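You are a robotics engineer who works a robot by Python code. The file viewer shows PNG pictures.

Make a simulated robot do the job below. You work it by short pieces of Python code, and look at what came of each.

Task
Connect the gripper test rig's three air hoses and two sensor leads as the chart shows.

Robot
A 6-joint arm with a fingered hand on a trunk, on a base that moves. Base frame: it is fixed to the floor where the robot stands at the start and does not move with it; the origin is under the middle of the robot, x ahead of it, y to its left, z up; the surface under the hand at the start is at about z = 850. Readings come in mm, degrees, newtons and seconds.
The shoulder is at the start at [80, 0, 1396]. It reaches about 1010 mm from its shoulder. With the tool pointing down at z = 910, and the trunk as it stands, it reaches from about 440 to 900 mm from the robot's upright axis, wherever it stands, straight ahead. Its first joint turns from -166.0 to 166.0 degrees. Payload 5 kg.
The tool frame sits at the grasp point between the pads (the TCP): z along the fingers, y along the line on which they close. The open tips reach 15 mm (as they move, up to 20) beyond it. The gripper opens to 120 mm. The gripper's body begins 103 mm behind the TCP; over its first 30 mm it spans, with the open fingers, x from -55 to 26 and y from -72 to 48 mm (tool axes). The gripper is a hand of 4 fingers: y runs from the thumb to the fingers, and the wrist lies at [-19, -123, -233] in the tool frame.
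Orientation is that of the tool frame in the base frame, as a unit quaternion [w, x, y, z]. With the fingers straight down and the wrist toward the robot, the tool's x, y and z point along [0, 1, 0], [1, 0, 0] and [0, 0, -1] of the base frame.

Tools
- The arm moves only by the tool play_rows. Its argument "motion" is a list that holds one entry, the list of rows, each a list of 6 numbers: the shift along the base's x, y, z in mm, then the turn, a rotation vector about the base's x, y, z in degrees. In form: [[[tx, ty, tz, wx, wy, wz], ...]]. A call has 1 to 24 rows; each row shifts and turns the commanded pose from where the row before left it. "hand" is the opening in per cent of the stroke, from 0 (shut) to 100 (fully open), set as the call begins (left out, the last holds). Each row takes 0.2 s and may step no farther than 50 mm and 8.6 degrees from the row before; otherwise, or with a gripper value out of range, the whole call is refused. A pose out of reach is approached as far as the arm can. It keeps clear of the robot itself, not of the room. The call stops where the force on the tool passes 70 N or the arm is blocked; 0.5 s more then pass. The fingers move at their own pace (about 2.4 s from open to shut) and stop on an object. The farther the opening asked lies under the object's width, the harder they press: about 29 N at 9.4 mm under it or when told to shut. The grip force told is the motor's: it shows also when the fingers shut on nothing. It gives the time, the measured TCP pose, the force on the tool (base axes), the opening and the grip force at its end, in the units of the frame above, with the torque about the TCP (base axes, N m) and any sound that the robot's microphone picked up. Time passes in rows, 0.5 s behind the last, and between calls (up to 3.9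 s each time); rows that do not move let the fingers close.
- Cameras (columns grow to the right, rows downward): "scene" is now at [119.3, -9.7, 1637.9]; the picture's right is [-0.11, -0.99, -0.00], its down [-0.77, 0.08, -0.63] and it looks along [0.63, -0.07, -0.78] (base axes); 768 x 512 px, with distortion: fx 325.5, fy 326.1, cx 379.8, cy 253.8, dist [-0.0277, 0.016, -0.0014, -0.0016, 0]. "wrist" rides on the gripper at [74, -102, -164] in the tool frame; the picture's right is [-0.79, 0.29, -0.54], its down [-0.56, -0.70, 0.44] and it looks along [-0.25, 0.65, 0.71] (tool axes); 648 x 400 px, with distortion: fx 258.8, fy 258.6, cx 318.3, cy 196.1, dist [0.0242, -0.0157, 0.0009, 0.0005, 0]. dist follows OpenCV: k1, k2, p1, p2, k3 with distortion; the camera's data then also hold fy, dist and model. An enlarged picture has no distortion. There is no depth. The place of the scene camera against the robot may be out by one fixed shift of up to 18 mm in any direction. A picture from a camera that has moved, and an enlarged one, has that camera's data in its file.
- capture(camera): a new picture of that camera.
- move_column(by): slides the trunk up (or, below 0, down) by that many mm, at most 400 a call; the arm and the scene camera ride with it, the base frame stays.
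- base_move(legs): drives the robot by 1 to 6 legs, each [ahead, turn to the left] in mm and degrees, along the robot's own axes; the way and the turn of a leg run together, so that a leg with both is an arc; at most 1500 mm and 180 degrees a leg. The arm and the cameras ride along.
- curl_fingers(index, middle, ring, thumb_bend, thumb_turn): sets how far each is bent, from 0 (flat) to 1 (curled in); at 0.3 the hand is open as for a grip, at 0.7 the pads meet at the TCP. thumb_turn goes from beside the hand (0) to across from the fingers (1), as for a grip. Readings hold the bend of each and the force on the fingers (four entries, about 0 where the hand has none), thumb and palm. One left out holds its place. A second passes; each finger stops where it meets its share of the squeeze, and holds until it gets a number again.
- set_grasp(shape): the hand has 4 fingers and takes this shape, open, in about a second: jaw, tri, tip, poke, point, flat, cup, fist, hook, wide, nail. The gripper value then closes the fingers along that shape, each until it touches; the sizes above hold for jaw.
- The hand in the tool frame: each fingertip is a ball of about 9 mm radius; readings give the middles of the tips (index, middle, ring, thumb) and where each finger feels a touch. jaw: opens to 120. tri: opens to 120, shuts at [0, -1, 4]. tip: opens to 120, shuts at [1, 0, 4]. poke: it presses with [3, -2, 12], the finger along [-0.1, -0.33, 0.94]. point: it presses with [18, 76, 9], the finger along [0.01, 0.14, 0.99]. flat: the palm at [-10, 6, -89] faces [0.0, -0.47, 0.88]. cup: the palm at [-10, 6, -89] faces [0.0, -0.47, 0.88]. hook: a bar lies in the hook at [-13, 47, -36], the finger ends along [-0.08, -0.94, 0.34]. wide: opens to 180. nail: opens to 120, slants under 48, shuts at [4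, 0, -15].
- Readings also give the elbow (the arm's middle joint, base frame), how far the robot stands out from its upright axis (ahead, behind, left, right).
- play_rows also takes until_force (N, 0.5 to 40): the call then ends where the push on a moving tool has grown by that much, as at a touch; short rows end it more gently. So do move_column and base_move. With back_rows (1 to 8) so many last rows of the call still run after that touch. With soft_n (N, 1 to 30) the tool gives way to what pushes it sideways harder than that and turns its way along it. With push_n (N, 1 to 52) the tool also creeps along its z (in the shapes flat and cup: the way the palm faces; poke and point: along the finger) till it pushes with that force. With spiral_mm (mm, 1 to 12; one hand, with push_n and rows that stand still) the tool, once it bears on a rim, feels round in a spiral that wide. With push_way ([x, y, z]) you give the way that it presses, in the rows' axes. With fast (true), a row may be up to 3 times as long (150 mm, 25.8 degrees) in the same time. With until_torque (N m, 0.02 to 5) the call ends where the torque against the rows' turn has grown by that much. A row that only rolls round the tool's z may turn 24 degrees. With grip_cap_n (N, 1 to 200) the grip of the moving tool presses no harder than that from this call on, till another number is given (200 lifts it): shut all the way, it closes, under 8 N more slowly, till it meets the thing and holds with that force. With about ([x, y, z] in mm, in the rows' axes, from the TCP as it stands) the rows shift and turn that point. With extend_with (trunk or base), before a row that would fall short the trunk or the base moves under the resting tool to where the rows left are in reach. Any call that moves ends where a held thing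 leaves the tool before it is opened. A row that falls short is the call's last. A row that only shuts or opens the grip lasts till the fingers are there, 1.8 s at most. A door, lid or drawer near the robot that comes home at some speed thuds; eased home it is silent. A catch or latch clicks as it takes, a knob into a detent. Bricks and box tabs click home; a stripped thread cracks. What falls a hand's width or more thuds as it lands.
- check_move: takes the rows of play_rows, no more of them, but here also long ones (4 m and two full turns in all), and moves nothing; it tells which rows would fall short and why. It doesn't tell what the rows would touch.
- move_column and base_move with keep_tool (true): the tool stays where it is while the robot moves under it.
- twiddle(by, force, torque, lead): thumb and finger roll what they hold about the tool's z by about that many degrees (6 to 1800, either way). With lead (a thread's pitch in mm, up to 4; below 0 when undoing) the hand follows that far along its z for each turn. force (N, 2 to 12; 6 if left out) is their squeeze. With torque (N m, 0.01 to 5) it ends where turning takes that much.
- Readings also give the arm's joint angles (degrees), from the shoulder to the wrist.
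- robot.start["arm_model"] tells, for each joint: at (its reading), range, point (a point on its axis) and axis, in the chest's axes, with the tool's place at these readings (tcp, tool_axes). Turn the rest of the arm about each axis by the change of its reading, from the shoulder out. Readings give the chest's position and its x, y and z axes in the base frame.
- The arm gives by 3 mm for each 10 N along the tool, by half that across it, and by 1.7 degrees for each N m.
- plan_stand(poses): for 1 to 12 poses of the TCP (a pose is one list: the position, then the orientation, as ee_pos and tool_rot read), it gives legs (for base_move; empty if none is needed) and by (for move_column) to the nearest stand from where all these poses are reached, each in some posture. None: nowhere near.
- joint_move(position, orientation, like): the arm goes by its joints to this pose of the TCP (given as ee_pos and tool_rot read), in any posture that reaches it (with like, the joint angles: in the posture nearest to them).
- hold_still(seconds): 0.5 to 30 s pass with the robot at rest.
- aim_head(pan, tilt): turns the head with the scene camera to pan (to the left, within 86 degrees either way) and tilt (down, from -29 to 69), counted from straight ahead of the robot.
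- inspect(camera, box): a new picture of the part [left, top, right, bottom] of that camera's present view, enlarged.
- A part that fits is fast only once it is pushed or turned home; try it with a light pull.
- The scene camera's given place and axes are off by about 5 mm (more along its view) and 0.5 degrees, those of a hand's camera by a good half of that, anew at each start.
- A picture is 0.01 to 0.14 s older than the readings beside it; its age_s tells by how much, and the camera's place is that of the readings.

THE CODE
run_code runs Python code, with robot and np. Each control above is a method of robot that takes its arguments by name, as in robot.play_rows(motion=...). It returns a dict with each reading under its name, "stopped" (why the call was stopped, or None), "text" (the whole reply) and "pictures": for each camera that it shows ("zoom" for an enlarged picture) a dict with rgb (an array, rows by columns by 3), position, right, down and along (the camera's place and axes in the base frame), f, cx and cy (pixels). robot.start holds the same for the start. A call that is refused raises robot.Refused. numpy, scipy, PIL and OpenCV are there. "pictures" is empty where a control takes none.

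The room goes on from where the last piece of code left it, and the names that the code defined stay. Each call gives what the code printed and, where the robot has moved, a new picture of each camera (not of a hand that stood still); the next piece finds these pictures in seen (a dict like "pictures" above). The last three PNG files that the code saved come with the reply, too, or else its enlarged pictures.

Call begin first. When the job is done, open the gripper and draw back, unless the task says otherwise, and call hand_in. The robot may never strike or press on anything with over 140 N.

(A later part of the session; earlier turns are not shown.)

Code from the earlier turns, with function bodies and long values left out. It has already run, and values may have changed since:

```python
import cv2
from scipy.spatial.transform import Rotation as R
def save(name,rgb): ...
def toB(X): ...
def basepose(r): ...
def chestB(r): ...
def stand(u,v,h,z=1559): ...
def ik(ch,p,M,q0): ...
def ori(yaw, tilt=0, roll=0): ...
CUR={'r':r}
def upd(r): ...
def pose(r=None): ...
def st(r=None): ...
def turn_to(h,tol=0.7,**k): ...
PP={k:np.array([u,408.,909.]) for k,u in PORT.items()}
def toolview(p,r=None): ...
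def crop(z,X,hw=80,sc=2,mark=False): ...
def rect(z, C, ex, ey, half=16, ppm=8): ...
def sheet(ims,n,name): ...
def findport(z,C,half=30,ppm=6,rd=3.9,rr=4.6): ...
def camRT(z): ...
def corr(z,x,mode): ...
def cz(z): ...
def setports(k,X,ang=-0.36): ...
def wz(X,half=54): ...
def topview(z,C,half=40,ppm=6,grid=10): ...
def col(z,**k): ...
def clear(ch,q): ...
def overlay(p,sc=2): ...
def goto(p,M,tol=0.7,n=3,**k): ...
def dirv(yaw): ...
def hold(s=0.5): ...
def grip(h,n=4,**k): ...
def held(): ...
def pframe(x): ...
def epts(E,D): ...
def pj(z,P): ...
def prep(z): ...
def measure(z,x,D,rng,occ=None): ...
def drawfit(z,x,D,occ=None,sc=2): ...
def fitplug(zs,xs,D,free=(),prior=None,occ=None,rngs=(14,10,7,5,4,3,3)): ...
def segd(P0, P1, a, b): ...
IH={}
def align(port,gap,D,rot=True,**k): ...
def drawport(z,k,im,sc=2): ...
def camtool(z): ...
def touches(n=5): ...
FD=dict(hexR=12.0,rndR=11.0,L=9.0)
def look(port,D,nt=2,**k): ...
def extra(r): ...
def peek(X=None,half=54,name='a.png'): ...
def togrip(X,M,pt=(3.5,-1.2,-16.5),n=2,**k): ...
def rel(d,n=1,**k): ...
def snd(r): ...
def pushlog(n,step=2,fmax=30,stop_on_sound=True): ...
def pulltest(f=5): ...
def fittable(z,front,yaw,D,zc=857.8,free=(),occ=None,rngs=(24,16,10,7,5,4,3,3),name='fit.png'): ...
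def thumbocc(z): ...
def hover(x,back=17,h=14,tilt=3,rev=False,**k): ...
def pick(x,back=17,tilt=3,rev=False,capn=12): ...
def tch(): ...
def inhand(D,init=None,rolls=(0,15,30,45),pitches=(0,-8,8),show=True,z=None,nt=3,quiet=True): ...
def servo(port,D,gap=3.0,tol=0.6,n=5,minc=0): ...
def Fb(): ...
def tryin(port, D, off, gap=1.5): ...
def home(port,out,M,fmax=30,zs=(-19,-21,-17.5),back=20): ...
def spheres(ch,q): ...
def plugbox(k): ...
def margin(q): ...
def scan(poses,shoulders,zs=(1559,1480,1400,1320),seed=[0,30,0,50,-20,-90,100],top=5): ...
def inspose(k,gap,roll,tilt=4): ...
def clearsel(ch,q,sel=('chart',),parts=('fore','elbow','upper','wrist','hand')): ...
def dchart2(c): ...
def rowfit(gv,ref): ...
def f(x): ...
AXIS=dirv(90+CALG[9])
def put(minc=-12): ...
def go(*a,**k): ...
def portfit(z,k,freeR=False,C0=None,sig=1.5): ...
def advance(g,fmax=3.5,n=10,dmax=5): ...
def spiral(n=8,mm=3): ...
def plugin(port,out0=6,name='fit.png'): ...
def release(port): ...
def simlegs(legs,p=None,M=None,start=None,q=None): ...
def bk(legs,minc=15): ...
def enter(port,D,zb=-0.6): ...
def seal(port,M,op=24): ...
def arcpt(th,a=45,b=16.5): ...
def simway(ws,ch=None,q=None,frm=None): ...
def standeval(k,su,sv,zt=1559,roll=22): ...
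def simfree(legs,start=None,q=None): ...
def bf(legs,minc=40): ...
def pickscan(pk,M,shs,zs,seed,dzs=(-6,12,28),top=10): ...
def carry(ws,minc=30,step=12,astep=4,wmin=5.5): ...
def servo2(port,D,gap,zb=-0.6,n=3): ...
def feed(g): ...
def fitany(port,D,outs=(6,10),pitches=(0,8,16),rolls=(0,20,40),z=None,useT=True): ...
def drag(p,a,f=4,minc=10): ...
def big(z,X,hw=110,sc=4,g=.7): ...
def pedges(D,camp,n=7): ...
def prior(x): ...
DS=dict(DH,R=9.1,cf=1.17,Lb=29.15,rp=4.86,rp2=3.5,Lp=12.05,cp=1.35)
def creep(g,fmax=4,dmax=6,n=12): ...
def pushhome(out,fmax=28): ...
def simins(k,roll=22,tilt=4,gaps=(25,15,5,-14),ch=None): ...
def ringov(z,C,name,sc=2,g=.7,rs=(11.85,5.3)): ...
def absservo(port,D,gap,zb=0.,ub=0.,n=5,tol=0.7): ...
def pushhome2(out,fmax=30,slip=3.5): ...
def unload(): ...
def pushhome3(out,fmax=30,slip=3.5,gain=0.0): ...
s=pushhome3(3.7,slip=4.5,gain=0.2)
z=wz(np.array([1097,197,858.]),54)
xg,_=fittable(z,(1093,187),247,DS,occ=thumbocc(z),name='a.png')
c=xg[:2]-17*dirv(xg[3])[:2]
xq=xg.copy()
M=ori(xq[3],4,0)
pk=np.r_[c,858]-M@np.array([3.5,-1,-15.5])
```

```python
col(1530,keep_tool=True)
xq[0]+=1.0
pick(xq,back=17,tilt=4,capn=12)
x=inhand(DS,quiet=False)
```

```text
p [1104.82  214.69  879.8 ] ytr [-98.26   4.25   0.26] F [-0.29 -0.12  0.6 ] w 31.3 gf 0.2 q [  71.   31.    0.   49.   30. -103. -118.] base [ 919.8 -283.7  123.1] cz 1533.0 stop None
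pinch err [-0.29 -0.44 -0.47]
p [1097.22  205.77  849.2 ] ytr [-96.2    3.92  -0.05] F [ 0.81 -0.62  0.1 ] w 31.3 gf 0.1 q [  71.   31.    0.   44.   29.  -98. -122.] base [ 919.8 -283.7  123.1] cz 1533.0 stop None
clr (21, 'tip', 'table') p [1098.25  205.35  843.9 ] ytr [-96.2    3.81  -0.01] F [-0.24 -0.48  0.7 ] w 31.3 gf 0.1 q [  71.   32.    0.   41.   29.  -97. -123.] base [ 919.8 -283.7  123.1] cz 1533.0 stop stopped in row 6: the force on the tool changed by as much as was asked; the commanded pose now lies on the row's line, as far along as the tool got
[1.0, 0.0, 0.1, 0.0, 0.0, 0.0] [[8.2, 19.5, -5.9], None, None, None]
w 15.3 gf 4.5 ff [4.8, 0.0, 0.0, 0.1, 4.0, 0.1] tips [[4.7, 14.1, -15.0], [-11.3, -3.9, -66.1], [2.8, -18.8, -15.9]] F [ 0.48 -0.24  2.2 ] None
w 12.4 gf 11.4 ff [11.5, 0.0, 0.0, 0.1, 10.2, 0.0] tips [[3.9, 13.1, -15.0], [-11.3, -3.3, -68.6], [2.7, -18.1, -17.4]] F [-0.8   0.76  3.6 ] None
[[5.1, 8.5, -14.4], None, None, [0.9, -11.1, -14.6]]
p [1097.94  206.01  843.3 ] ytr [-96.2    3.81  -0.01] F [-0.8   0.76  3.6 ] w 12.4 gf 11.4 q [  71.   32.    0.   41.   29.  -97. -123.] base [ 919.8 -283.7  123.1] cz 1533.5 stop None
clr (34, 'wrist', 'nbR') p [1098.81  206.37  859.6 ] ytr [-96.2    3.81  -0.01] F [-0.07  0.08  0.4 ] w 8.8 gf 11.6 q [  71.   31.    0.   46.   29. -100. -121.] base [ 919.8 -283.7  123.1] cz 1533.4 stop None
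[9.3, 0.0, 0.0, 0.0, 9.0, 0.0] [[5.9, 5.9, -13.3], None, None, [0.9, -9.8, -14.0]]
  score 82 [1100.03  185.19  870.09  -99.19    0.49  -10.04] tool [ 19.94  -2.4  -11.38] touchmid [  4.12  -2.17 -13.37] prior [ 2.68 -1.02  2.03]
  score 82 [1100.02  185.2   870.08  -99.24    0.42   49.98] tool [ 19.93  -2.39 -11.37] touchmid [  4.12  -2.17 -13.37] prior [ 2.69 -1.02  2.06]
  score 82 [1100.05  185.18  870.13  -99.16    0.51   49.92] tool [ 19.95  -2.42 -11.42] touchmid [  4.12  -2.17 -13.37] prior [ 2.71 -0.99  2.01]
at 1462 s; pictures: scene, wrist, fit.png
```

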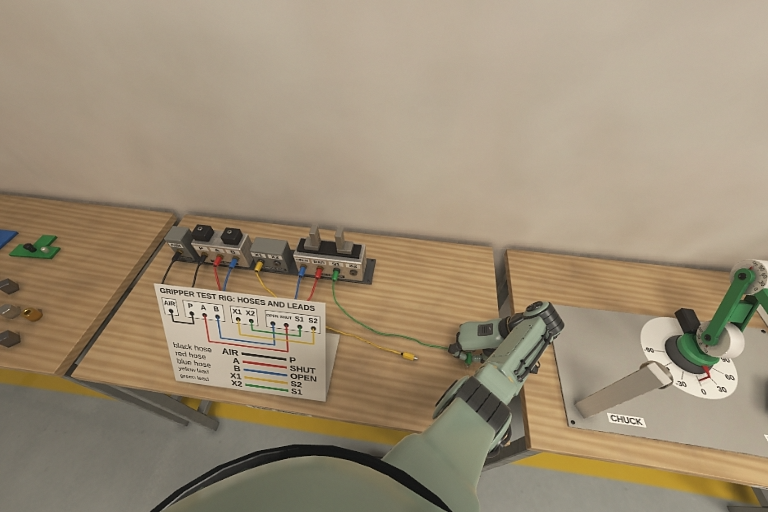

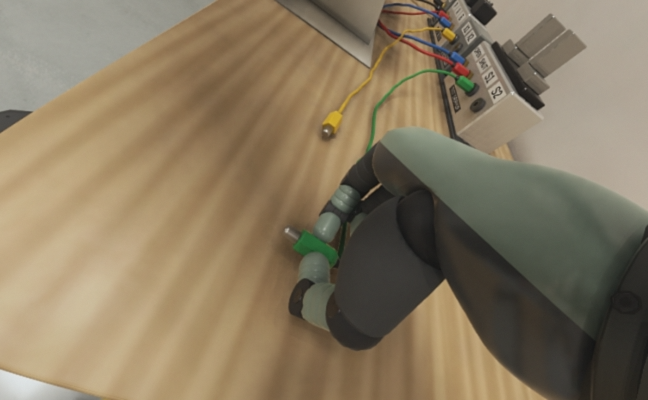

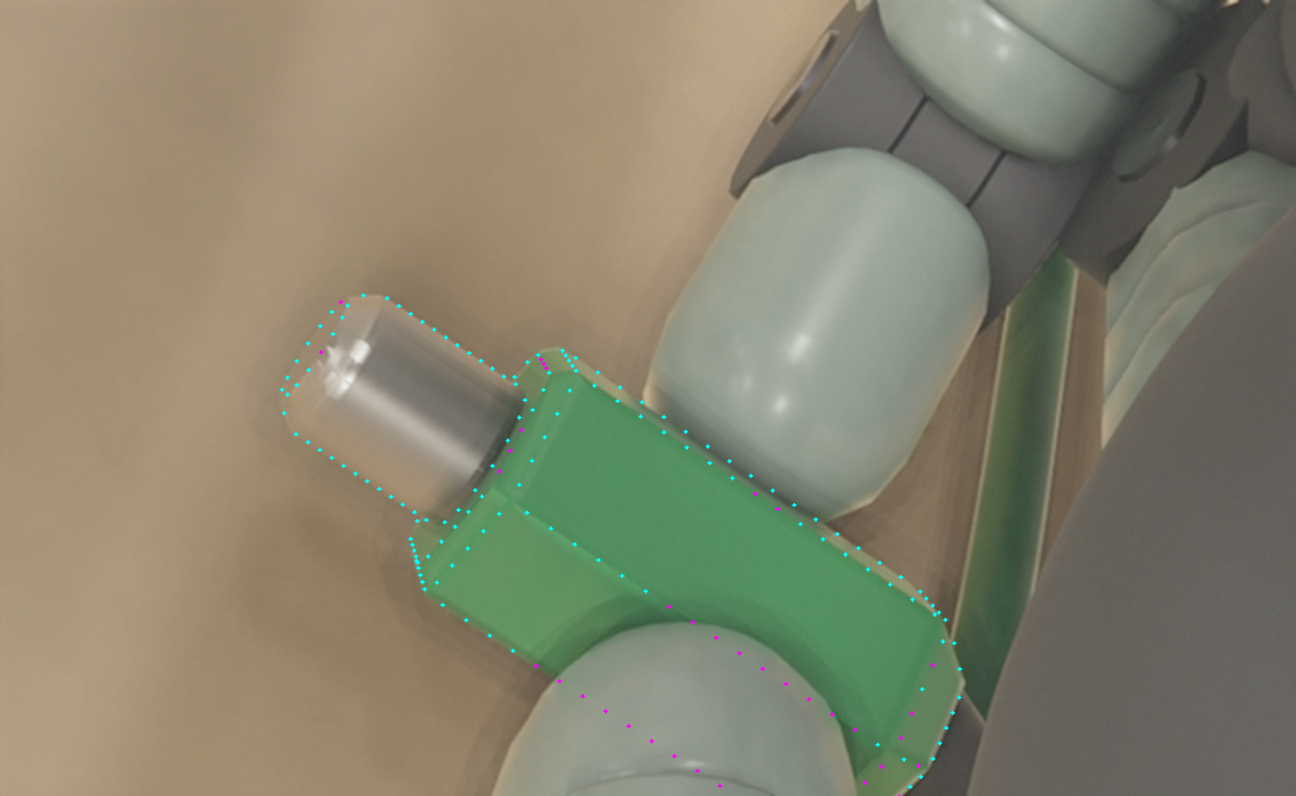

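```python
col(1559)
ROOT=np.array([677,378,911.])
W=[([1050,250,960],(255,2,14)),([970,290,1050],(232,5,20)),([890,310,1130],(200,17,10)),([780,330,1230],(178,28,0)),([660,335,1250],(168,30,0))]
simway(W)
carry(W,wmin=4.5)
```

```text
p [1098.56  205.75  883.8 ] ytr [-96.2    3.96   0.06] F [ 0.32 -0.52 -0.2 ] w 9.9 gf 11.7 q [  71.   31.    0.   47.   29. -100. -121.] base [ 919.8 -283.7  123.1] cz 1557.3 stop None
[1050, 250, 960] (255, 2, 14) (53, 'wrist', 'nbR') 0.0 9 [  60.   23.    0.   77.   23. -105.  -96.] hose 397
[970, 290, 1050] (232, 5, 20) (150, 'wrist', 'nbR') 0.0 7 [  49.   25.    0.   89.   19. -110.  -58.] hose 336
[890, 310, 1130] (200, 17, 10) (186, 'finger', 'grip') 0.0 6 [  47.   23.    0.  103.   28. -107.  -14.] hose 313
[780, 330, 1230] (178, 28, 0) (169, 'finger', 'chart') 0.0 6 [  36.   20.    0.  121.   23. -100.   21.] hose 339
[660, 335, 1250] (168, 30, 0) (152, 'fore', 'chart') 0.0 4 [ 17.  22.   0. 122.   4. -97.  40.] hose 342
clr (44, 'wrist', 'nbR') p [1050.04  249.79  957.2 ] ytr [-104.69    1.97   13.83] F [-0.27  0.16  1.1 ] w 9.9 gf 12.3 q [  60.   23.    0.   76.   23. -105.  -96.] base [ 919.8 -283.7  123.1] cz 1557.3 stop None
   w 9.9 [10.5, 0.0, 0.1, 0.0, 10.3, 0.1] [[4.2, 5.4, -14.3], None, None, [3.2, -10.6, -13.5]]
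clr (143, 'wrist', 'nbR') p [ 969.28  290.73 1050.3 ] ytr [-128.42    4.74   19.82] F [ 0.41 -0.17 -0.5 ] w 9.9 gf 12.3 q [  49.   25.    0.   89.   19. -110.  -58.] base [ 919.8 -283.7  123.1] cz 1557.3 stop None
   w 9.9 [10.2, 0.0, 0.0, 0.0, 10.1, 0.0] [[5.0, 5.9, -12.5], None, None, [2.7, -10.5, -14.4]]
clr (185, 'finger', 'grip') p [ 889.29  310.29 1131.8 ] ytr [-159.65   17.32    9.93] F [-0.22 -0.06  0.8 ] w 9.3 gf 12.5 q [  47.   24.    0.  102.   29. -108.  -14.] base [ 919.8 -283.7  123.1] cz 1557.2 stop None
   w 9.3 [10.0, 0.0, 0.0, 0.0, 10.0, 0.0] [[5.1, 5.7, -13.4], None, None, [2.7, -10.6, -14.6]]
clr (168, 'finger', 'chart') p [ 780.99  330.31 1231.6 ] ytr [177.86  27.66   0.28] F [ 0.48 -0.24 -0.7 ] w 9.3 gf 11.9 q [  36.   20.    0.  121.   23. -101.   21.] base [ 919.8 -283.7  123.1] cz 1557.2 stop None
   w 9.3 [9.8, 0.1, 0.1, 0.1, 10.0, 0.0] [[5.2, 6.1, -13.1], None, None, [3.1, -9.9, -13.5]]
clr (152, 'fore', 'chart') p [ 659.08  334.3  1251.9 ] ytr [168.04  30.11  -0.1 ] F [ 0.34 -0.24 -0.3 ] w 8.3 gf 11.7 q [ 18.  22.   0. 122.   5. -97.  40.] base [ 919.8 -283.7  123.1] cz 1557.2 stop None
   w 8.3 [9.3, 0.1, 0.0, 0.0, 9.1, 0.0] [[5.2, 5.9, -12.5], None, None, [1.0, -9.9, -13.6]]
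at 1477 s; pictures: scene, wrist
```

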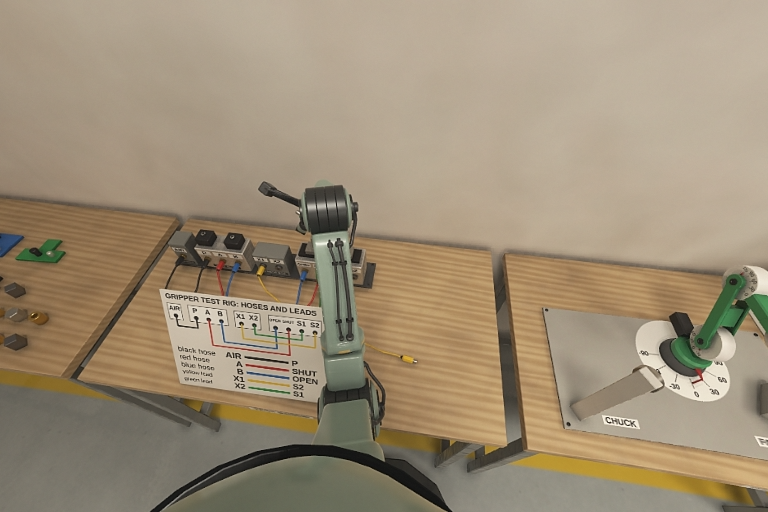

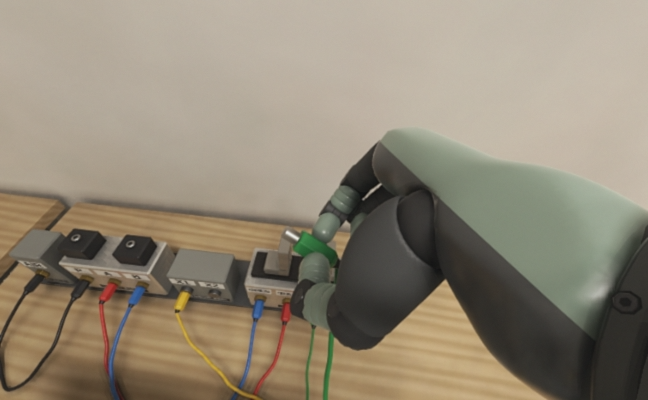

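```python
u,v,h=basepose(CUR['r']);a=np.degrees(np.arctan2(-266-v,534-u));print(a)
turn_to(a,0.7,keep_tool=True)
u,v,h=basepose(CUR['r']);bk([[u-534,0]]);tch()
u,v,h=basepose(CUR['r']);print('shoulder',u+80*np.cos(np.radians(h)),v+80*np.sin(np.radians(h)))
upd(robot.aim_head(pan=-75,tilt=52))
PP['X2']=np.array([476.9,416.1,910.6])
simins('X2',tilt=2);simins('X2',tilt=5)
```

```text
177.3755073020536
{'end': array([ 535., -261.,  177.]), 'clear': (152, 'fore', 'chart'), 'ikerr': 0.0, 'leg': 390, 'margin': 16, 'q': array([122.,  35.,   0.,  96.,  38., -99.,   5.])}
p [ 680.62  337.47 1250.4 ] ytr [167.67  30.29  -0.32] F [ 0.55 -0.32  0.1 ] w 9.1 gf 12.0 q [122.  35.   0.  96.  38. -99.   5.] base [ 552.  -263.9  177.1] cz 1558.1 stop None
   w 9.1 [9.3, 0.0, 0.0, 0.1, 9.8, 0.0] [[5.7, 6.3, -13.5], None, None, [3.3, -10.4, -13.7]]
shoulder 472.0599974562928 -259.81148046548833
25 err 0.0 chart 11 (11, 'fore', 'chart') [ 85.  34.   0.  49. -15. -82.  96.]
15 err 0.0 chart 17 (9, 'finger', 'plugOPEN') [ 85.  36.   0.  45. -15. -80.  96.]
5 err 0.0 chart 25 (7, 'finger', 'plugOPEN') [ 85.  39.   0.  40. -15. -78.  97.]
-14 err 0.0 chart 48 (5, 'palm', 'grip') [ 85.  45.   0.  27. -16. -72.  99.]
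25 err 0.0 chart 4 (4, 'fore', 'chart') [ 84.  31.   0.  53. -15. -81.  98.]
15 err 0.0 chart 9 (9, 'fore', 'chart') [ 84.  33.   0.  49. -16. -79.  98.]
5 err 0.0 chart 15 (7, 'finger', 'plugX1') [ 84.  36.   0.  44. -16. -77.  99.]
-14 err 0.0 chart 33 (7, 'finger', 'plugX1') [ 84.  41.   0.  34. -16. -73. 100.]
at 1495 s; pictures: scene, wrist
```

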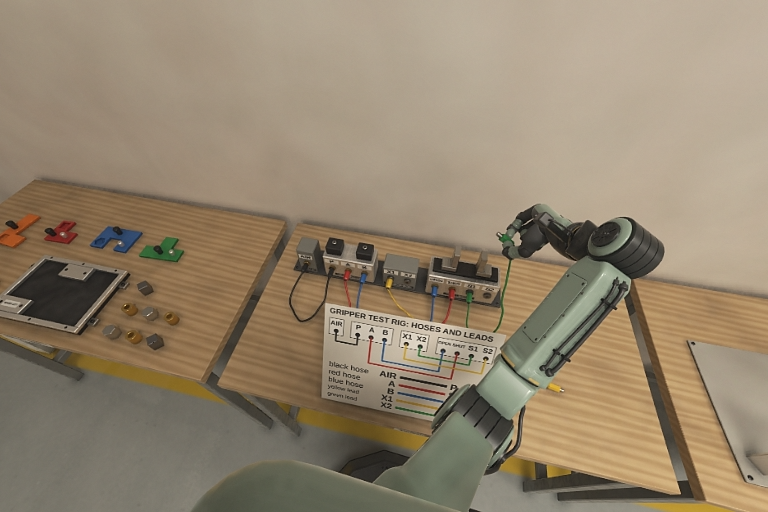

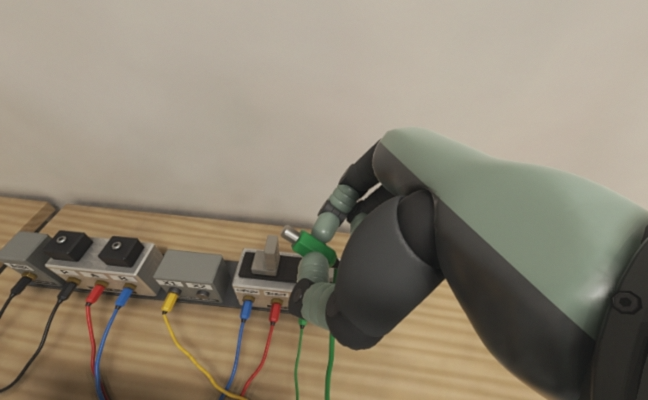

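```python
pX,MX=inspose('X2',20,21)
W3=[([580,335,1170],(140,22,10)),([510,342,1050],(105,12,19)),(pX+[0,0,42],(90,4,21))]
simway(W3)
carry(W3,minc=12,wmin=4.5)
x=inhand(DS,quiet=False,pitches=(0,4,8,-4),rolls=(0,12,24,36,48),nt=5);print(IH['rel'][0],IH['rel'][1][:,0].round(3))
save('b.png',big(IH['z'],IH['x'][:3]))
```

```text
[580, 335, 1170] (140, 22, 10) (134, 'finger', 'chart') 0.0 6 [103.  24.   0. 107.   5. -98.  35.] hose 280
[510, 342, 1050] (105, 12, 19) (85, 'finger', 'jaws') 0.0 7 [ 88.  24.   0.  90. -15. -98.  75.] hose 220
[473.78 361.04 938.18] (90, 4, 21) (29, 'fore', 'chart') 0.0 8 [ 84.  32.   0.  59. -16. -88.  95.] hose 206
clr (134, 'finger', 'chart') p [ 581.88  334.89 1172.3 ] ytr [139.99  22.2   10.13] F [ 0.7  -0.19 -0.6 ] w 6.8 gf 12.1 q [103.  24.   0. 108.   5. -98.  35.] base [ 552.1 -263.9  177.1] cz 1558.1 stop None
   w 6.8 [10.8, 0.0, 0.0, 0.1, 10.6, 0.0] [[3.0, 5.3, -8.6], None, None, [2.3, -10.1, -8.6]]
clr (85, 'finger', 'jaws') p [ 510.05  340.72 1047.8 ] ytr [104.77  11.64  18.69] F [ 0.16  0.27 -0.3 ] w 6.8 gf 12.3 q [ 88.  24.   0.  90. -15. -98.  75.] base [ 552.1 -263.9  177.1] cz 1558.1 stop None
   w 6.8 [10.8, 0.1, 0.1, 0.0, 10.6, 0.0] [[3.3, 5.0, -8.4], None, None, [2.3, -10.1, -8.8]]
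clr (29, 'fore', 'chart') p [474.39 362.93 937.5 ] ytr [90.05  4.15 21.31] F [0.18 0.56 0.9 ] w 6.8 gf 12.0 q [ 84.  32.   0.  59. -16. -88.  95.] base [ 552.1 -263.9  177.1] cz 1557.7 stop None
   w 6.8 [11.3, 0.0, 0.0, 0.0, 11.3, 0.0] [[2.1, 5.3, -8.5], None, None, [2.2, -10.5, -8.9]]
  score 85 [474.15 381.46 944.89  90.22  -5.55  77.26] tool [19.84 -2.28 -6.11] touchmid [ 2.01 -2.46 -9.03] prior [0.89 0.03 1.14]
  score 84 [474.15 381.46 944.87  90.24  -5.52  77.34] tool [19.85 -2.27 -6.1 ] touchmid [ 2.01 -2.46 -9.03] prior [0.85 0.01 1.12]
  score 83 [474.09 381.44 944.79  89.95  -5.57  20.45] tool [19.82 -2.3  -6.01] touchmid [ 2.01 -2.46 -9.03] prior [ 1.16 -0.1   1.32]
[19.84 -2.28 -6.11] [0.99 0.03 0.16]
at 1506 s; pictures: scene, wrist, fit.png, b.png
```

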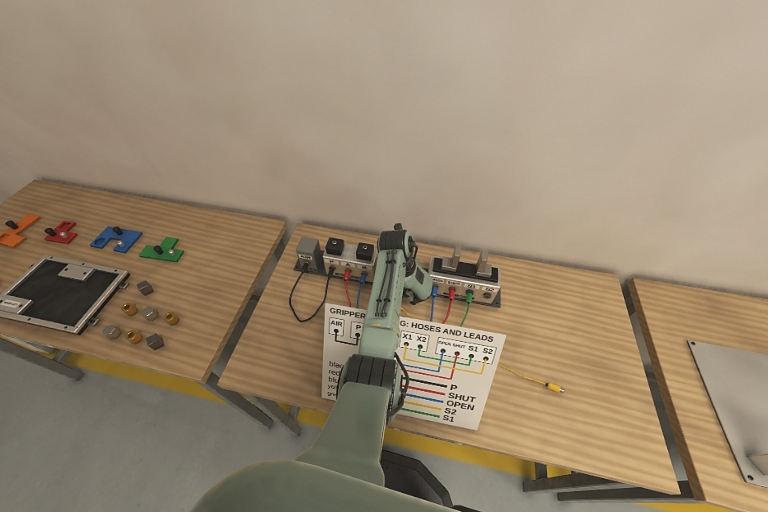

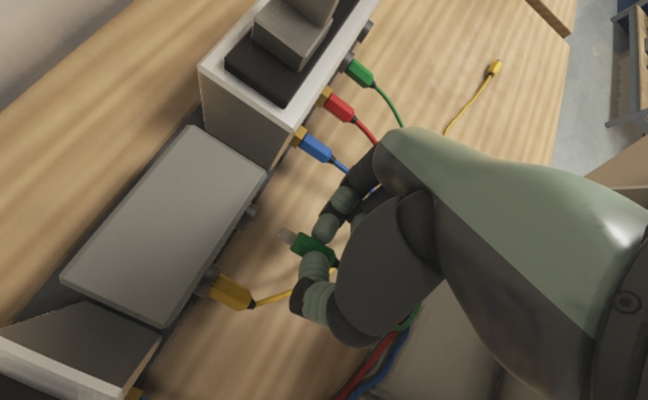

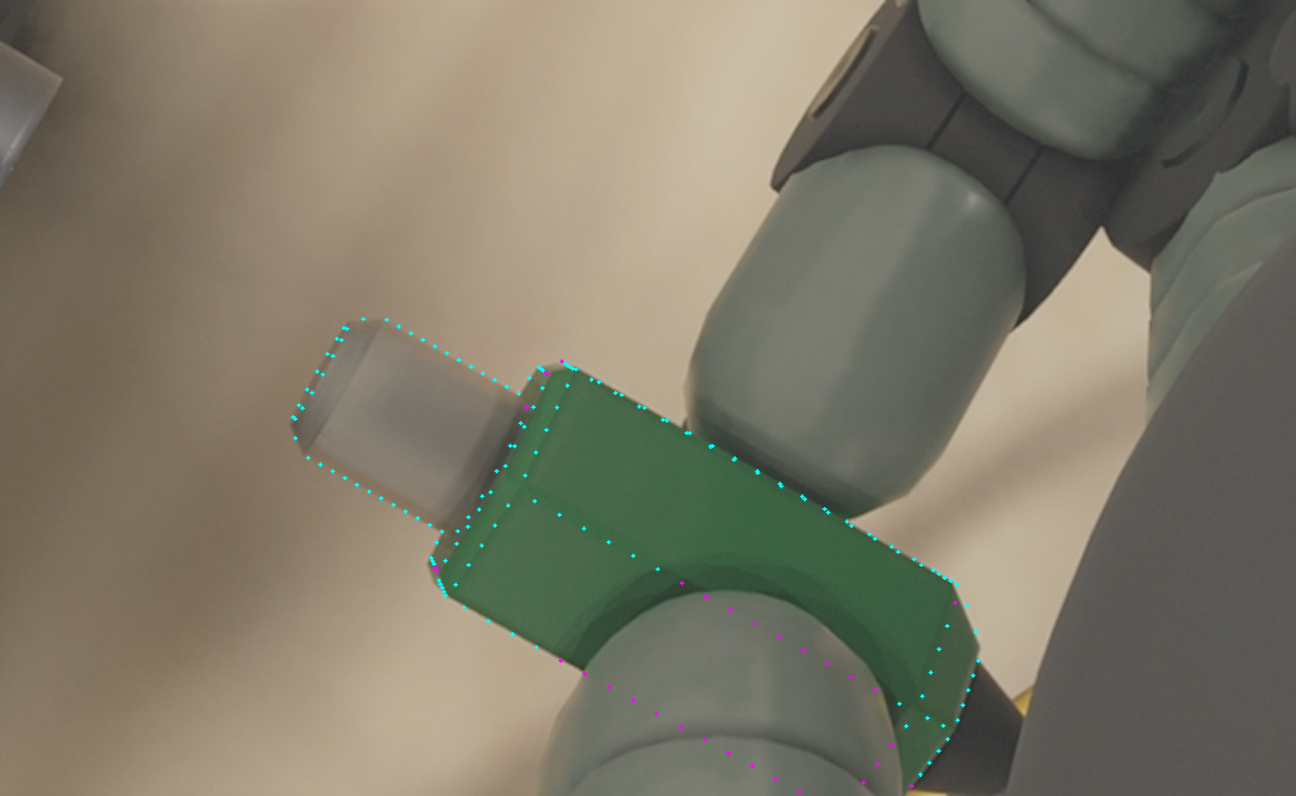

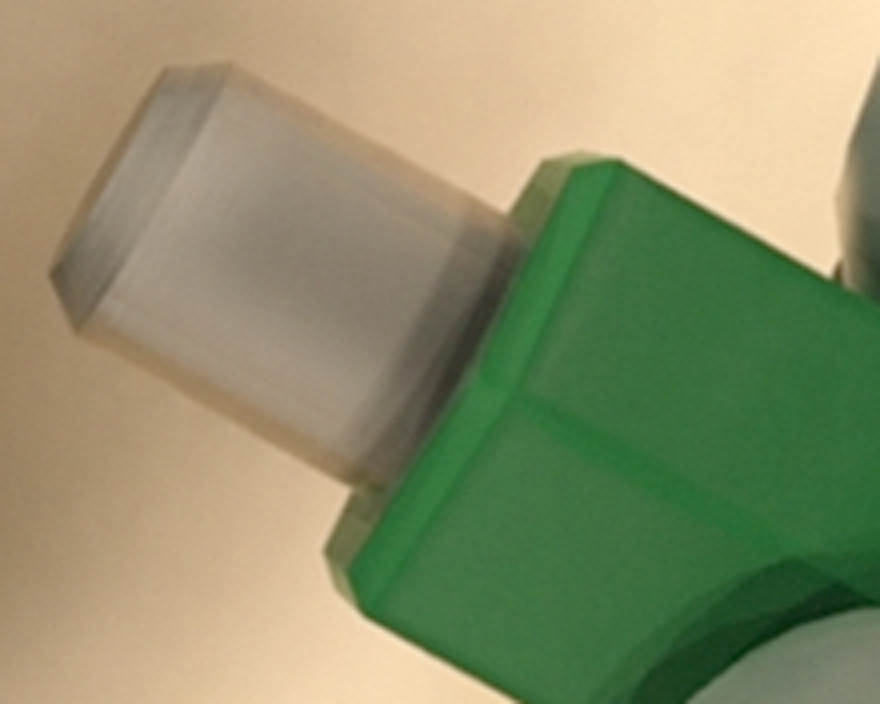

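```python
def alignpose(port,gap):
    p,M=pose();d=IH['dir'];ax=np.cross(d,AXIS);Rr=R.from_rotvec(ax/np.linalg.norm(ax)*np.arcsin(np.linalg.norm(ax))).as_matrix()
    return PP[port]-gap*AXIS-Rr@(IH['tip']-p),Rr@M
u,v,h=basepose(CUR['r']);zt=CUR['r']['chest position'][2]
for hh in (h,185,190,195):
    ch=stand(u,v,hh,zt);o=[];q=np.array(CUR['r']['joint angles']);q[0]+=hh-h
    for g in (16,5,-13):
        p,M=alignpose('X2',g);q,e=ik(ch,p,M,q);o.append((g,round(e,1),clearsel(ch,q),clear(ch,q),round(q[3])))
    print(round(hh),o)
```

```text
177 [(16, 0.0, 1, (1, 'fore', 'chart'), 56), (5, 0.0, 6, (5, 'finger', 'plugOPEN'), 52), (-13, 0.0, 16, (5, 'finger', 'plugOPEN'), 45)]
185 [(16, 0.0, 4, (4, 'fore', 'chart'), 52), (5, 0.0, 10, (5, 'finger', 'plugOPEN'), 48), (-13, 0.0, 22, (5, 'finger', 'plugOPEN'), 40)]
190 [(16, 0.0, 7, (7, 'finger', 'plugOPEN'), 50), (5, 0.0, 13, (5, 'finger', 'plugOPEN'), 45), (-13, 0.0, 27, (5, 'finger', 'plugOPEN'), 36)]
195 [(16, 0.0, 10, (7, 'finger', 'plugOPEN'), 47), (5, 0.0, 16, (5, 'finger', 'plugOPEN'), 42), (-13, 0.0, 33, (5, 'finger', 'plugOPEN'), 31)]
at 1506 s; pictures: none, as the robot has not moved
```

```python
bk([[0,194-h]]);tch()
x=inhand(DS,init=IH['rel'],quiet=True)
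p,M=alignpose('X2',16)
go(p=p+[0,0,25],M=M,minc=5,step=8,astep=3)
x=inhand(DS,init=IH['rel'],quiet=True)
align('X2',16,DS,minc=3,step=6)
e=look('X2',DS);print('chart',clearsel(chestB(CUR['r']),CUR['r']['joint angles']))
```

```text
{'end': array([ 552., -264.,  194.]), 'clear': (34, 'finger', 'plugOPEN'), 'ikerr': 0.0, 'leg': 569, 'margin': 28, 'q': array([101.,  36.,   0.,  51., -16., -85.,  96.])}
p [474.2  362.24 937.6 ] ytr [90.18  4.28 21.25] F [-0.01 -0.14 -0.1 ] w 6.8 gf 12.0 q [101.  36.   0.  51. -16. -85.  96.] base [ 557.1 -263.6  194. ] cz 1557.7 stop None
   w 6.8 [11.2, 0.0, 0.0, 0.0, 11.4, 0.1] [[2.1, 5.1, -8.7], None, None, [1.0, -9.7, -9.2]]
  score 85 [475.65 382.72 944.15  90.55  -5.45  77.3 ] tool [19.82 -2.24 -5.95] touchmid [ 1.72 -2.18 -8.98] prior [ 1.43 -0.02  1.06]
clr (22, 'fore', 'chart') p [473.48 368.38 925.5 ] ytr [91.63 10.05 20.88] F [ 0.35 -0.09 -0.6 ] w 7.3 gf 12.2 q [101.  33.   0.  54. -17. -80.  98.] base [ 557.1 -263.6  193.9] cz 1557.7 stop None
  score 78 [475.9  386.91 936.17  89.35  -1.55  76.97] tool [19.53 -2.13 -5.54] touchmid [ 2.73 -2.6  -9.7 ] prior [ 0.83 -0.95  1.77]
clr (4, 'fore', 'chart') p [476.05 371.82 901.5 ] ytr [92.85 11.58 21.34] F [ 0.22  0.06 -0.1 ] w 7.6 gf 12.0 q [101.  33.   0.  49. -17. -74.  99.] base [ 557.1 -263.6  193.9] cz 1557.7 stop None
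  score 81 [477.11 388.71 911.64  90.29   1.57  77.3 ] tool [19.79 -2.49 -6.08] touchmid [ 2.77 -2.47 -9.43] prior [ 1.28 -0.53  1.08]
ERR [  0.28 -14.51  -0.71] yaw 90.3 pitch 1.6 port shift [-0.1  -0.93  2.07] R 11.85 w 7.6
chart 6
at 1516 s; pictures: scene, wrist, fit.png
```

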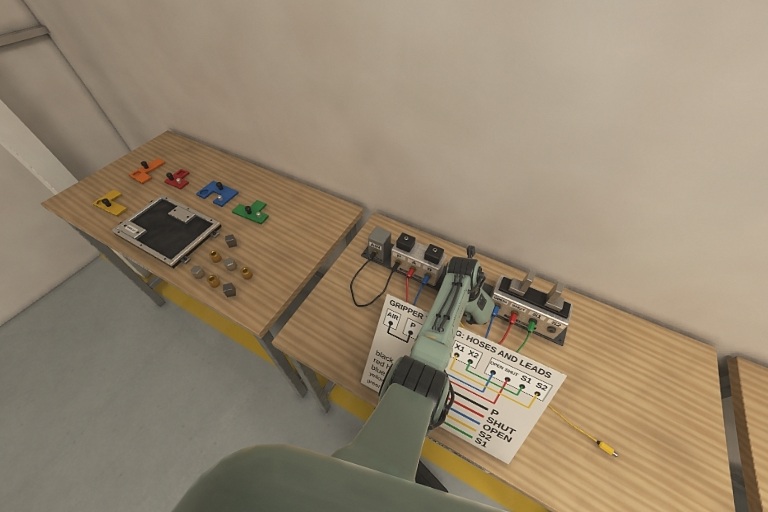

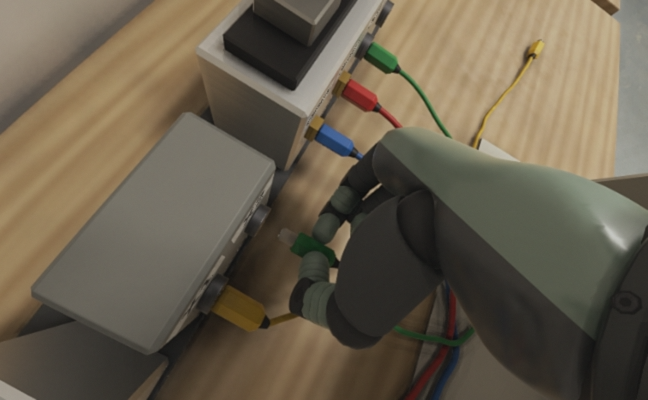

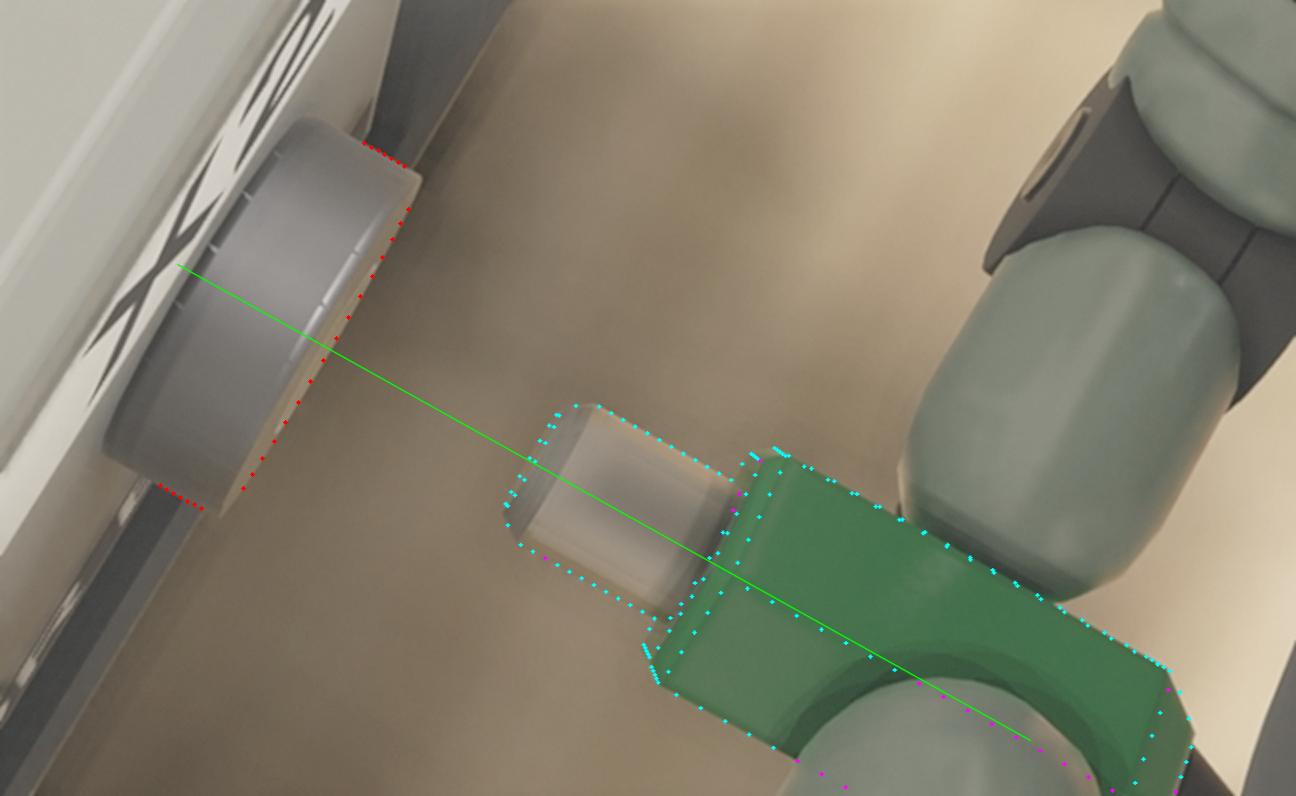

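```python
FD['rndR']=11.97
PP['X2']=np.array([476.9,415.3,910.6])
p,M=pose();Rr=R.from_rotvec([-1.3,0,-0.6],degrees=True).as_matrix()
go(p=IH['tip']+Rr@(p-IH['tip'])+AXIS*9+[0,0,-1.3],M=Rr@M,minc=2,step=4)
for i in range(4):
    e=look('X2',DS);ez=IH['tip'][2]-910.4
    d=np.array([-(e[0]+0.19*(e[2]-ez)),0,-ez]);print('   corr',d)
    if np.linalg.norm(d)<0.75 and e[1]>-5: break
    rel(d*.75+AXIS*max(0,-3-e[1])*.9,2)
dp=creep(-e[1],fmax=3.5);tch()
x=fitany('X2',DS,outs=(7,10),pitches=(0,5),rolls=(0,17,40));st()
```

```text
clr (6, 'finger', 'plugOPEN') p [476.48 379.38 899.5 ] ytr [91.78 10.33 21.4 ] F [-0.26  0.3   0.5 ] w 7.6 gf 12.0 q [101.  37.   0.  43. -17. -72. 100.] base [ 557.1 -263.6  193.9] cz 1557.7 stop None
  score 83 [478.44 397.48 909.72  89.92   1.06  77.51] tool [19.96 -2.88 -6.64] touchmid [ 2.75 -2.55 -9.38] prior [ 1.78 -0.14  0.82]
ERR [ 1.53 -5.53 -0.89] yaw 89.9 pitch 1.1 port shift [ 0.04 -0.34  0.23] R 11.97 w 7.6
   corr [-1.45  0.    0.46]
  score 77 [475.97 400.39 911.81  89.97   1.13  77.36] tool [19.86 -2.69 -6.34] touchmid [ 2.88 -2.27 -9.38] prior [ 1.99 -0.45  0.84]
ERR [-0.92 -3.33  0.33] yaw 90.0 pitch 1.1 port shift [0.01 0.37 1.12] R 11.97 w 7.6
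   corr [ 1.17  0.   -1.65]
  score 86 [478.43 401.38 909.04  89.93   1.31  77.51] tool [19.96 -2.86 -6.64] touchmid [ 2.93 -2.53 -9.75] prior [ 1.72 -0.56  0.78]
ERR [ 0.66 -3.59 -1.78] yaw 89.9 pitch 1.3 port shift [0.89 1.62 0.49] R 11.97 w 7.6
   corr [-0.53  0.    1.09]
  score 82 [478.2  400.57 910.16  90.     1.33  77.44] tool [19.97 -2.85 -6.63] touchmid [ 3.17 -2.48 -9.3 ] prior [ 1.79 -0.18  0.77]
ERR [ 0.79 -3.11 -0.76] yaw 90.0 pitch 1.3 port shift [0.52 0.32 0.6 ] R 11.97 w 7.6
   corr [-0.63  0.   -0.04]
  depth -1.0 lat [-0.28 -0.4 ] F [0.39 0.61 0.2 ] []
  depth 1.2 lat [-0.35  0.1 ] F [0.12 0.77 0.7 ] []
  depth 1.2 lat [-0.42 -0.9 ] F [-0.19 -0.7   0.3 ] []
  depth 1.4 lat [-0.12 -0.6 ] F [-0.7  -4.21 -0.3 ] []
   w 6.9 [11.1, 0.0, 0.0, 0.0, 12.1, 0.0] [[3.5, 5.0, -9.7], None, None, [4.9, -9.7, -10.4]]
score 58 [476.22 404.28 910.78  91.58  -2.97  18.15] face-port [ -0.68 -11.02   0.18] tip-port [-1.    0.91 -0.44] tool [19.63 -3.33 -6.06]
score 49 [477.12 402.92 906.15  89.89  -9.74  15.21] face-port [  0.22 -12.38  -4.45] tip-port [ 0.24 -0.6  -6.47] tool [17.54 -0.85 -2.37]
score 49 [477.09 402.97 906.27  89.97  -9.5   15.28] face-port [  0.19 -12.33  -4.33] tip-port [ 0.2  -0.54 -6.3 ] tool [17.61 -0.91 -2.46]
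p [475.74 386.44 899.7 ] ytr [91.88 10.24 21.43] F [-0.58 -3.43 -0.4 ] w 7.5 gf 12.2 q [101.  38.   0.  40. -17. -71. 101.] base [ 557.1 -263.6  193.9] cz 1557.4 stop None
at 1530 s; pictures: scene, wrist, fit.png
```

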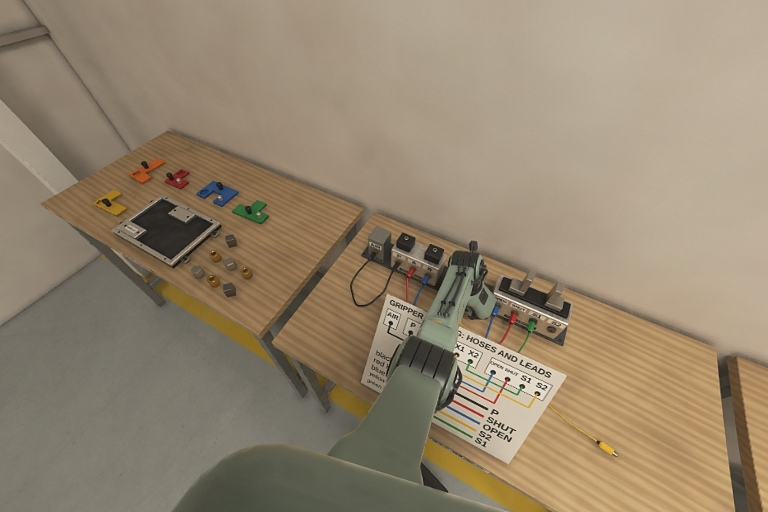

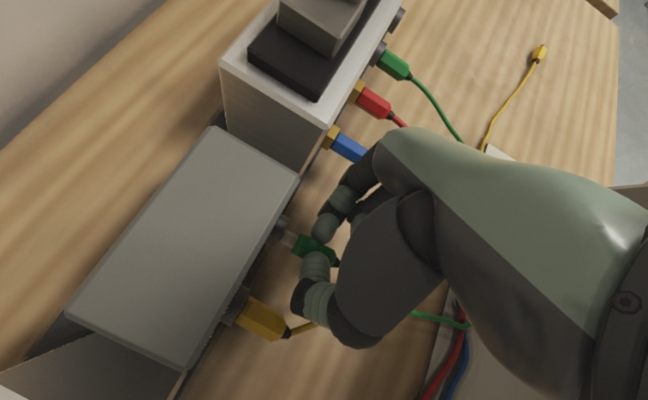

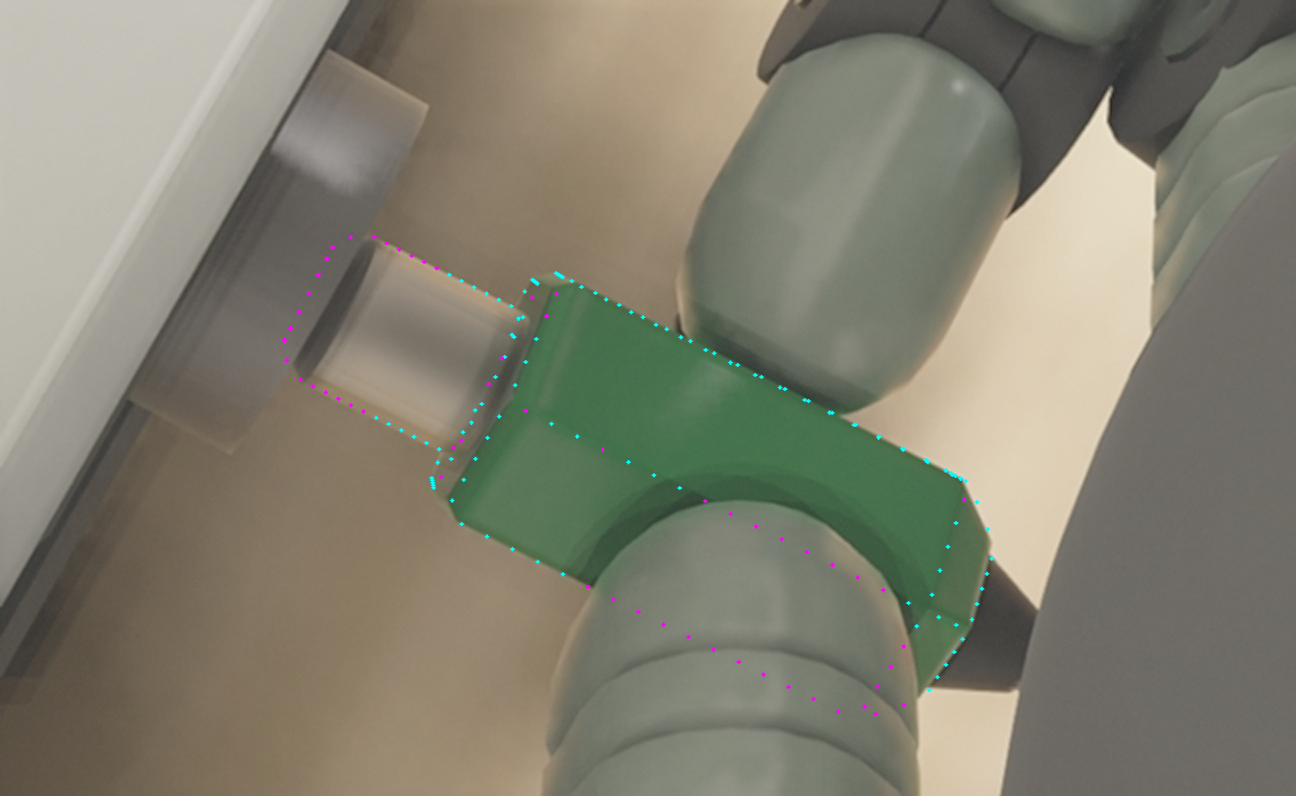

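```python
def tipfit(port,D):
    p,M=pose();z=wz(p+M@np.array([28,-1,-10.]),54);to=thumbocc(z);occ=lambda P,uv,c:to(P,uv,c)|(P[:,0]>7)
    p,M=camtool(z);o,Mp=IH['rel'];Mw=M@Mp;e=R.from_matrix(Mw).as_euler('ZYX',degrees=True);x0=np.r_[p+M@o,e[0],-e[1],e[2]];rd=(x0[:3]-toB(z['position']));rd/=np.linalg.norm(rd)
    pr=lambda x:np.array([(x[:3]-x0[:3])@rd/1.0]);best=None
    for dp in (0,-4,4):
        xs,_,sc=fitplug([z],[x0+[0,0,0,0,dp,0]],D,prior=[pr],occ=[occ],rngs=(14,10,7,5,4,3,3))
        if best is None or sc[0]>best[0]: best=(sc[0],xs[0])
    x=best[1];o,Mp=pframe(x);C,Rr,uv=portfit(z,port,sig=.3);tip=o+Mp[:,0]*D['Lp']
    IH.update(x=x,rel=((o-p)@M,M.T@Mp),z=z,tip=tip,dir=Mp[:,0],occ=occ)
    im=drawfit(z,x,D,occ)
    for u in (uv+.5)*2-.5: cv2.circle(im,(int(u[0]),int(u[1])),2,(255,0,0),-1)
    save('fit.png',im);print('score %.0f'%best[0],'tip-port(seen)',tip-C,'tip-PP',tip-PP[port],'yaw %.1f pitch %.1f'%(x[3],x[4]),'F',Fb());return tip-C
rel(-AXIS*2.2,2);rel([1.4,0,0.2],2);hold()
e=tipfit('X2',DS)
if abs(e[0])>0.9: rel([-e[0]*.7,0,0],2);hold();e=tipfit('X2',DS)
dp=creep(0,fmax=3.5,dmax=6,n=6)
e=tipfit('X2',DS)
```

```text
score 59 tip-port(seen) [ 0.91 -1.08 -0.84] tip-PP [ 0.73 -0.15 -0.82] yaw 90.5 pitch 1.4 F [ 0.87  0.37 -0.6 ]
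score 57 tip-port(seen) [ 0.04 -1.25 -0.91] tip-PP [-0.09 -1.43 -0.9 ] yaw 90.5 pitch 1.5 F [-0.11 -0.63 -0.7 ]
  depth 1.7 lat [-0.53  1.6 ] F [ 0.08  0.07 -0.7 ] []
  depth 3.9 lat [-0.45  1.  ] F [-1.23 -1.48 -2.  ] []
  depth 3.7 lat [-0.18  0.1 ] F [ 0.41 -1.23  0.1 ] []
  depth 4.6 lat [-0.55 -0.6 ] F [ 1.1  -4.75 -0.5 ] []
score 55 tip-port(seen) [ 0.52  3.9  -2.58] tip-PP [ 0.9   4.39 -2.46] yaw 90.4 pitch -5.2 F [ 1.1  -4.75 -0.5 ]
at 1539 s; pictures: scene, wrist, fit.png
```

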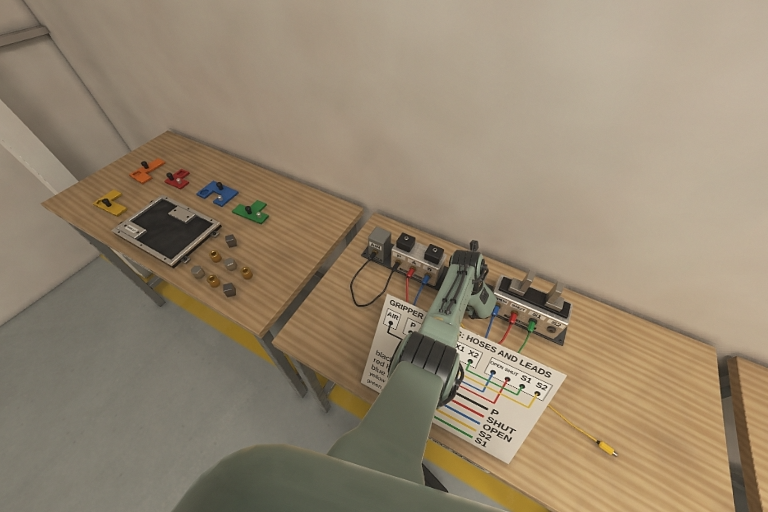

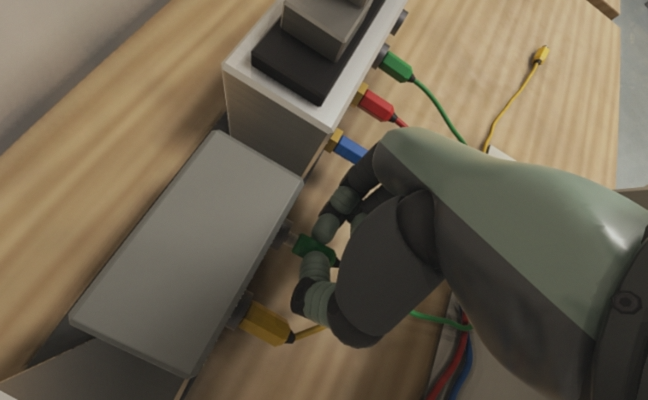

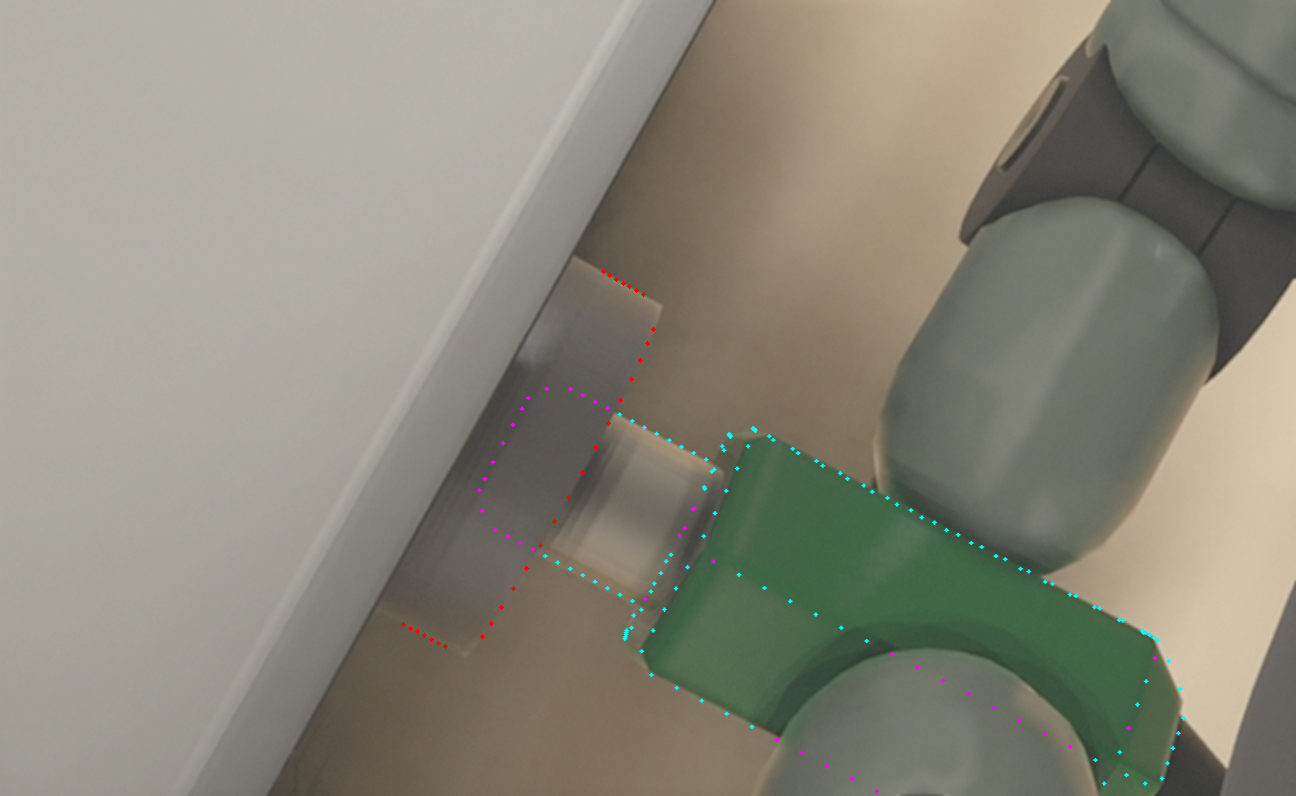

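```python
r=pushlog(4,1.5,7.5)
e=tipfit('X2',DS)
def nullside(n=4,tol=1.3):
    hold(1.0)
    for i in range(n):
        F=Fb();print('   F',F,[t for t in CUR['r'].get('touch') or [] if t],CUR['r']['grip_width'])
        if np.hypot(F[0],F[2]+.3)<tol: break
        rel([np.clip(F[0]*.25,-.7,.7),0,np.clip((F[2]+.3)*.25,-.7,.7)],2);hold(1.0)
if e[1]>5.5:
    while Fb()[1]<-4.5: rel(-AXIS*1.5,2)
    r=grip(0,5,grip_cap_n=200);tch()
    nullside()
    e=tipfit('X2',DS)
```

```text
0 [476.87 390.62 900.9 ] F [ 0.88 -2.82 -0.3 ] w 5.7 touch [[2.1, 5.3, -9.0], None, None, [3.3, -10.1, -9.5]] [] None
1 [476.84 391.26 900.6 ] F [ 1.2 -4.4  0.7] w 5.7 touch [[2.0, 5.3, -8.6], None, None, [1.9, -9.7, -8.8]] [] None
2 [476.14 392.51 899.7 ] F [ 0.86 -6.29  0.7 ] w 6.1 touch [[2.0, 4.5, -9.3], None, None, [2.2, -8.9, -9.5]] [] None
3 [476.17 392.93 899.6 ] F [ 0.51 -7.26  0.6 ] w 6.7 touch [[1.9, 4.6, -8.6], None, None, [4.0, -10.1, -9.7]] [] None
score 45 tip-port(seen) [ 0.25  6.8  -1.43] tip-PP [ 0.55  5.57 -1.47] yaw 90.4 pitch -5.7 F [ 0.51 -7.26  0.6 ]
w 5.2 gf 29.5 ff [26.5, 0.0, 0.0, 0.1, 26.0, 0.1] tips [[5.0, 11.3, -14.2], [-10.5, -2.3, -69.7], [3.4, -16.1, -16.4]] F [-0.14 -3.18  0.6 ] None
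   w 5.2 [26.5, 0.0, 0.0, 0.1, 26.0, 0.1] [[2.2, 5.0, -8.8], None, None, [-0.1, -10.1, -7.8]]
   F [ 0.62 -3.44  0.  ] [[1.7, 4.6, -7.6], [1.3, -10.5, -8.3]] 5.2
score 53 tip-port(seen) [ 0.21  6.35 -0.79] tip-PP [ 1.24  7.04 -0.95] yaw 90.2 pitch 0.9 F [ 0.62 -3.44  0.  ]
at 1545 s; pictures: scene, wrist, fit.png
```

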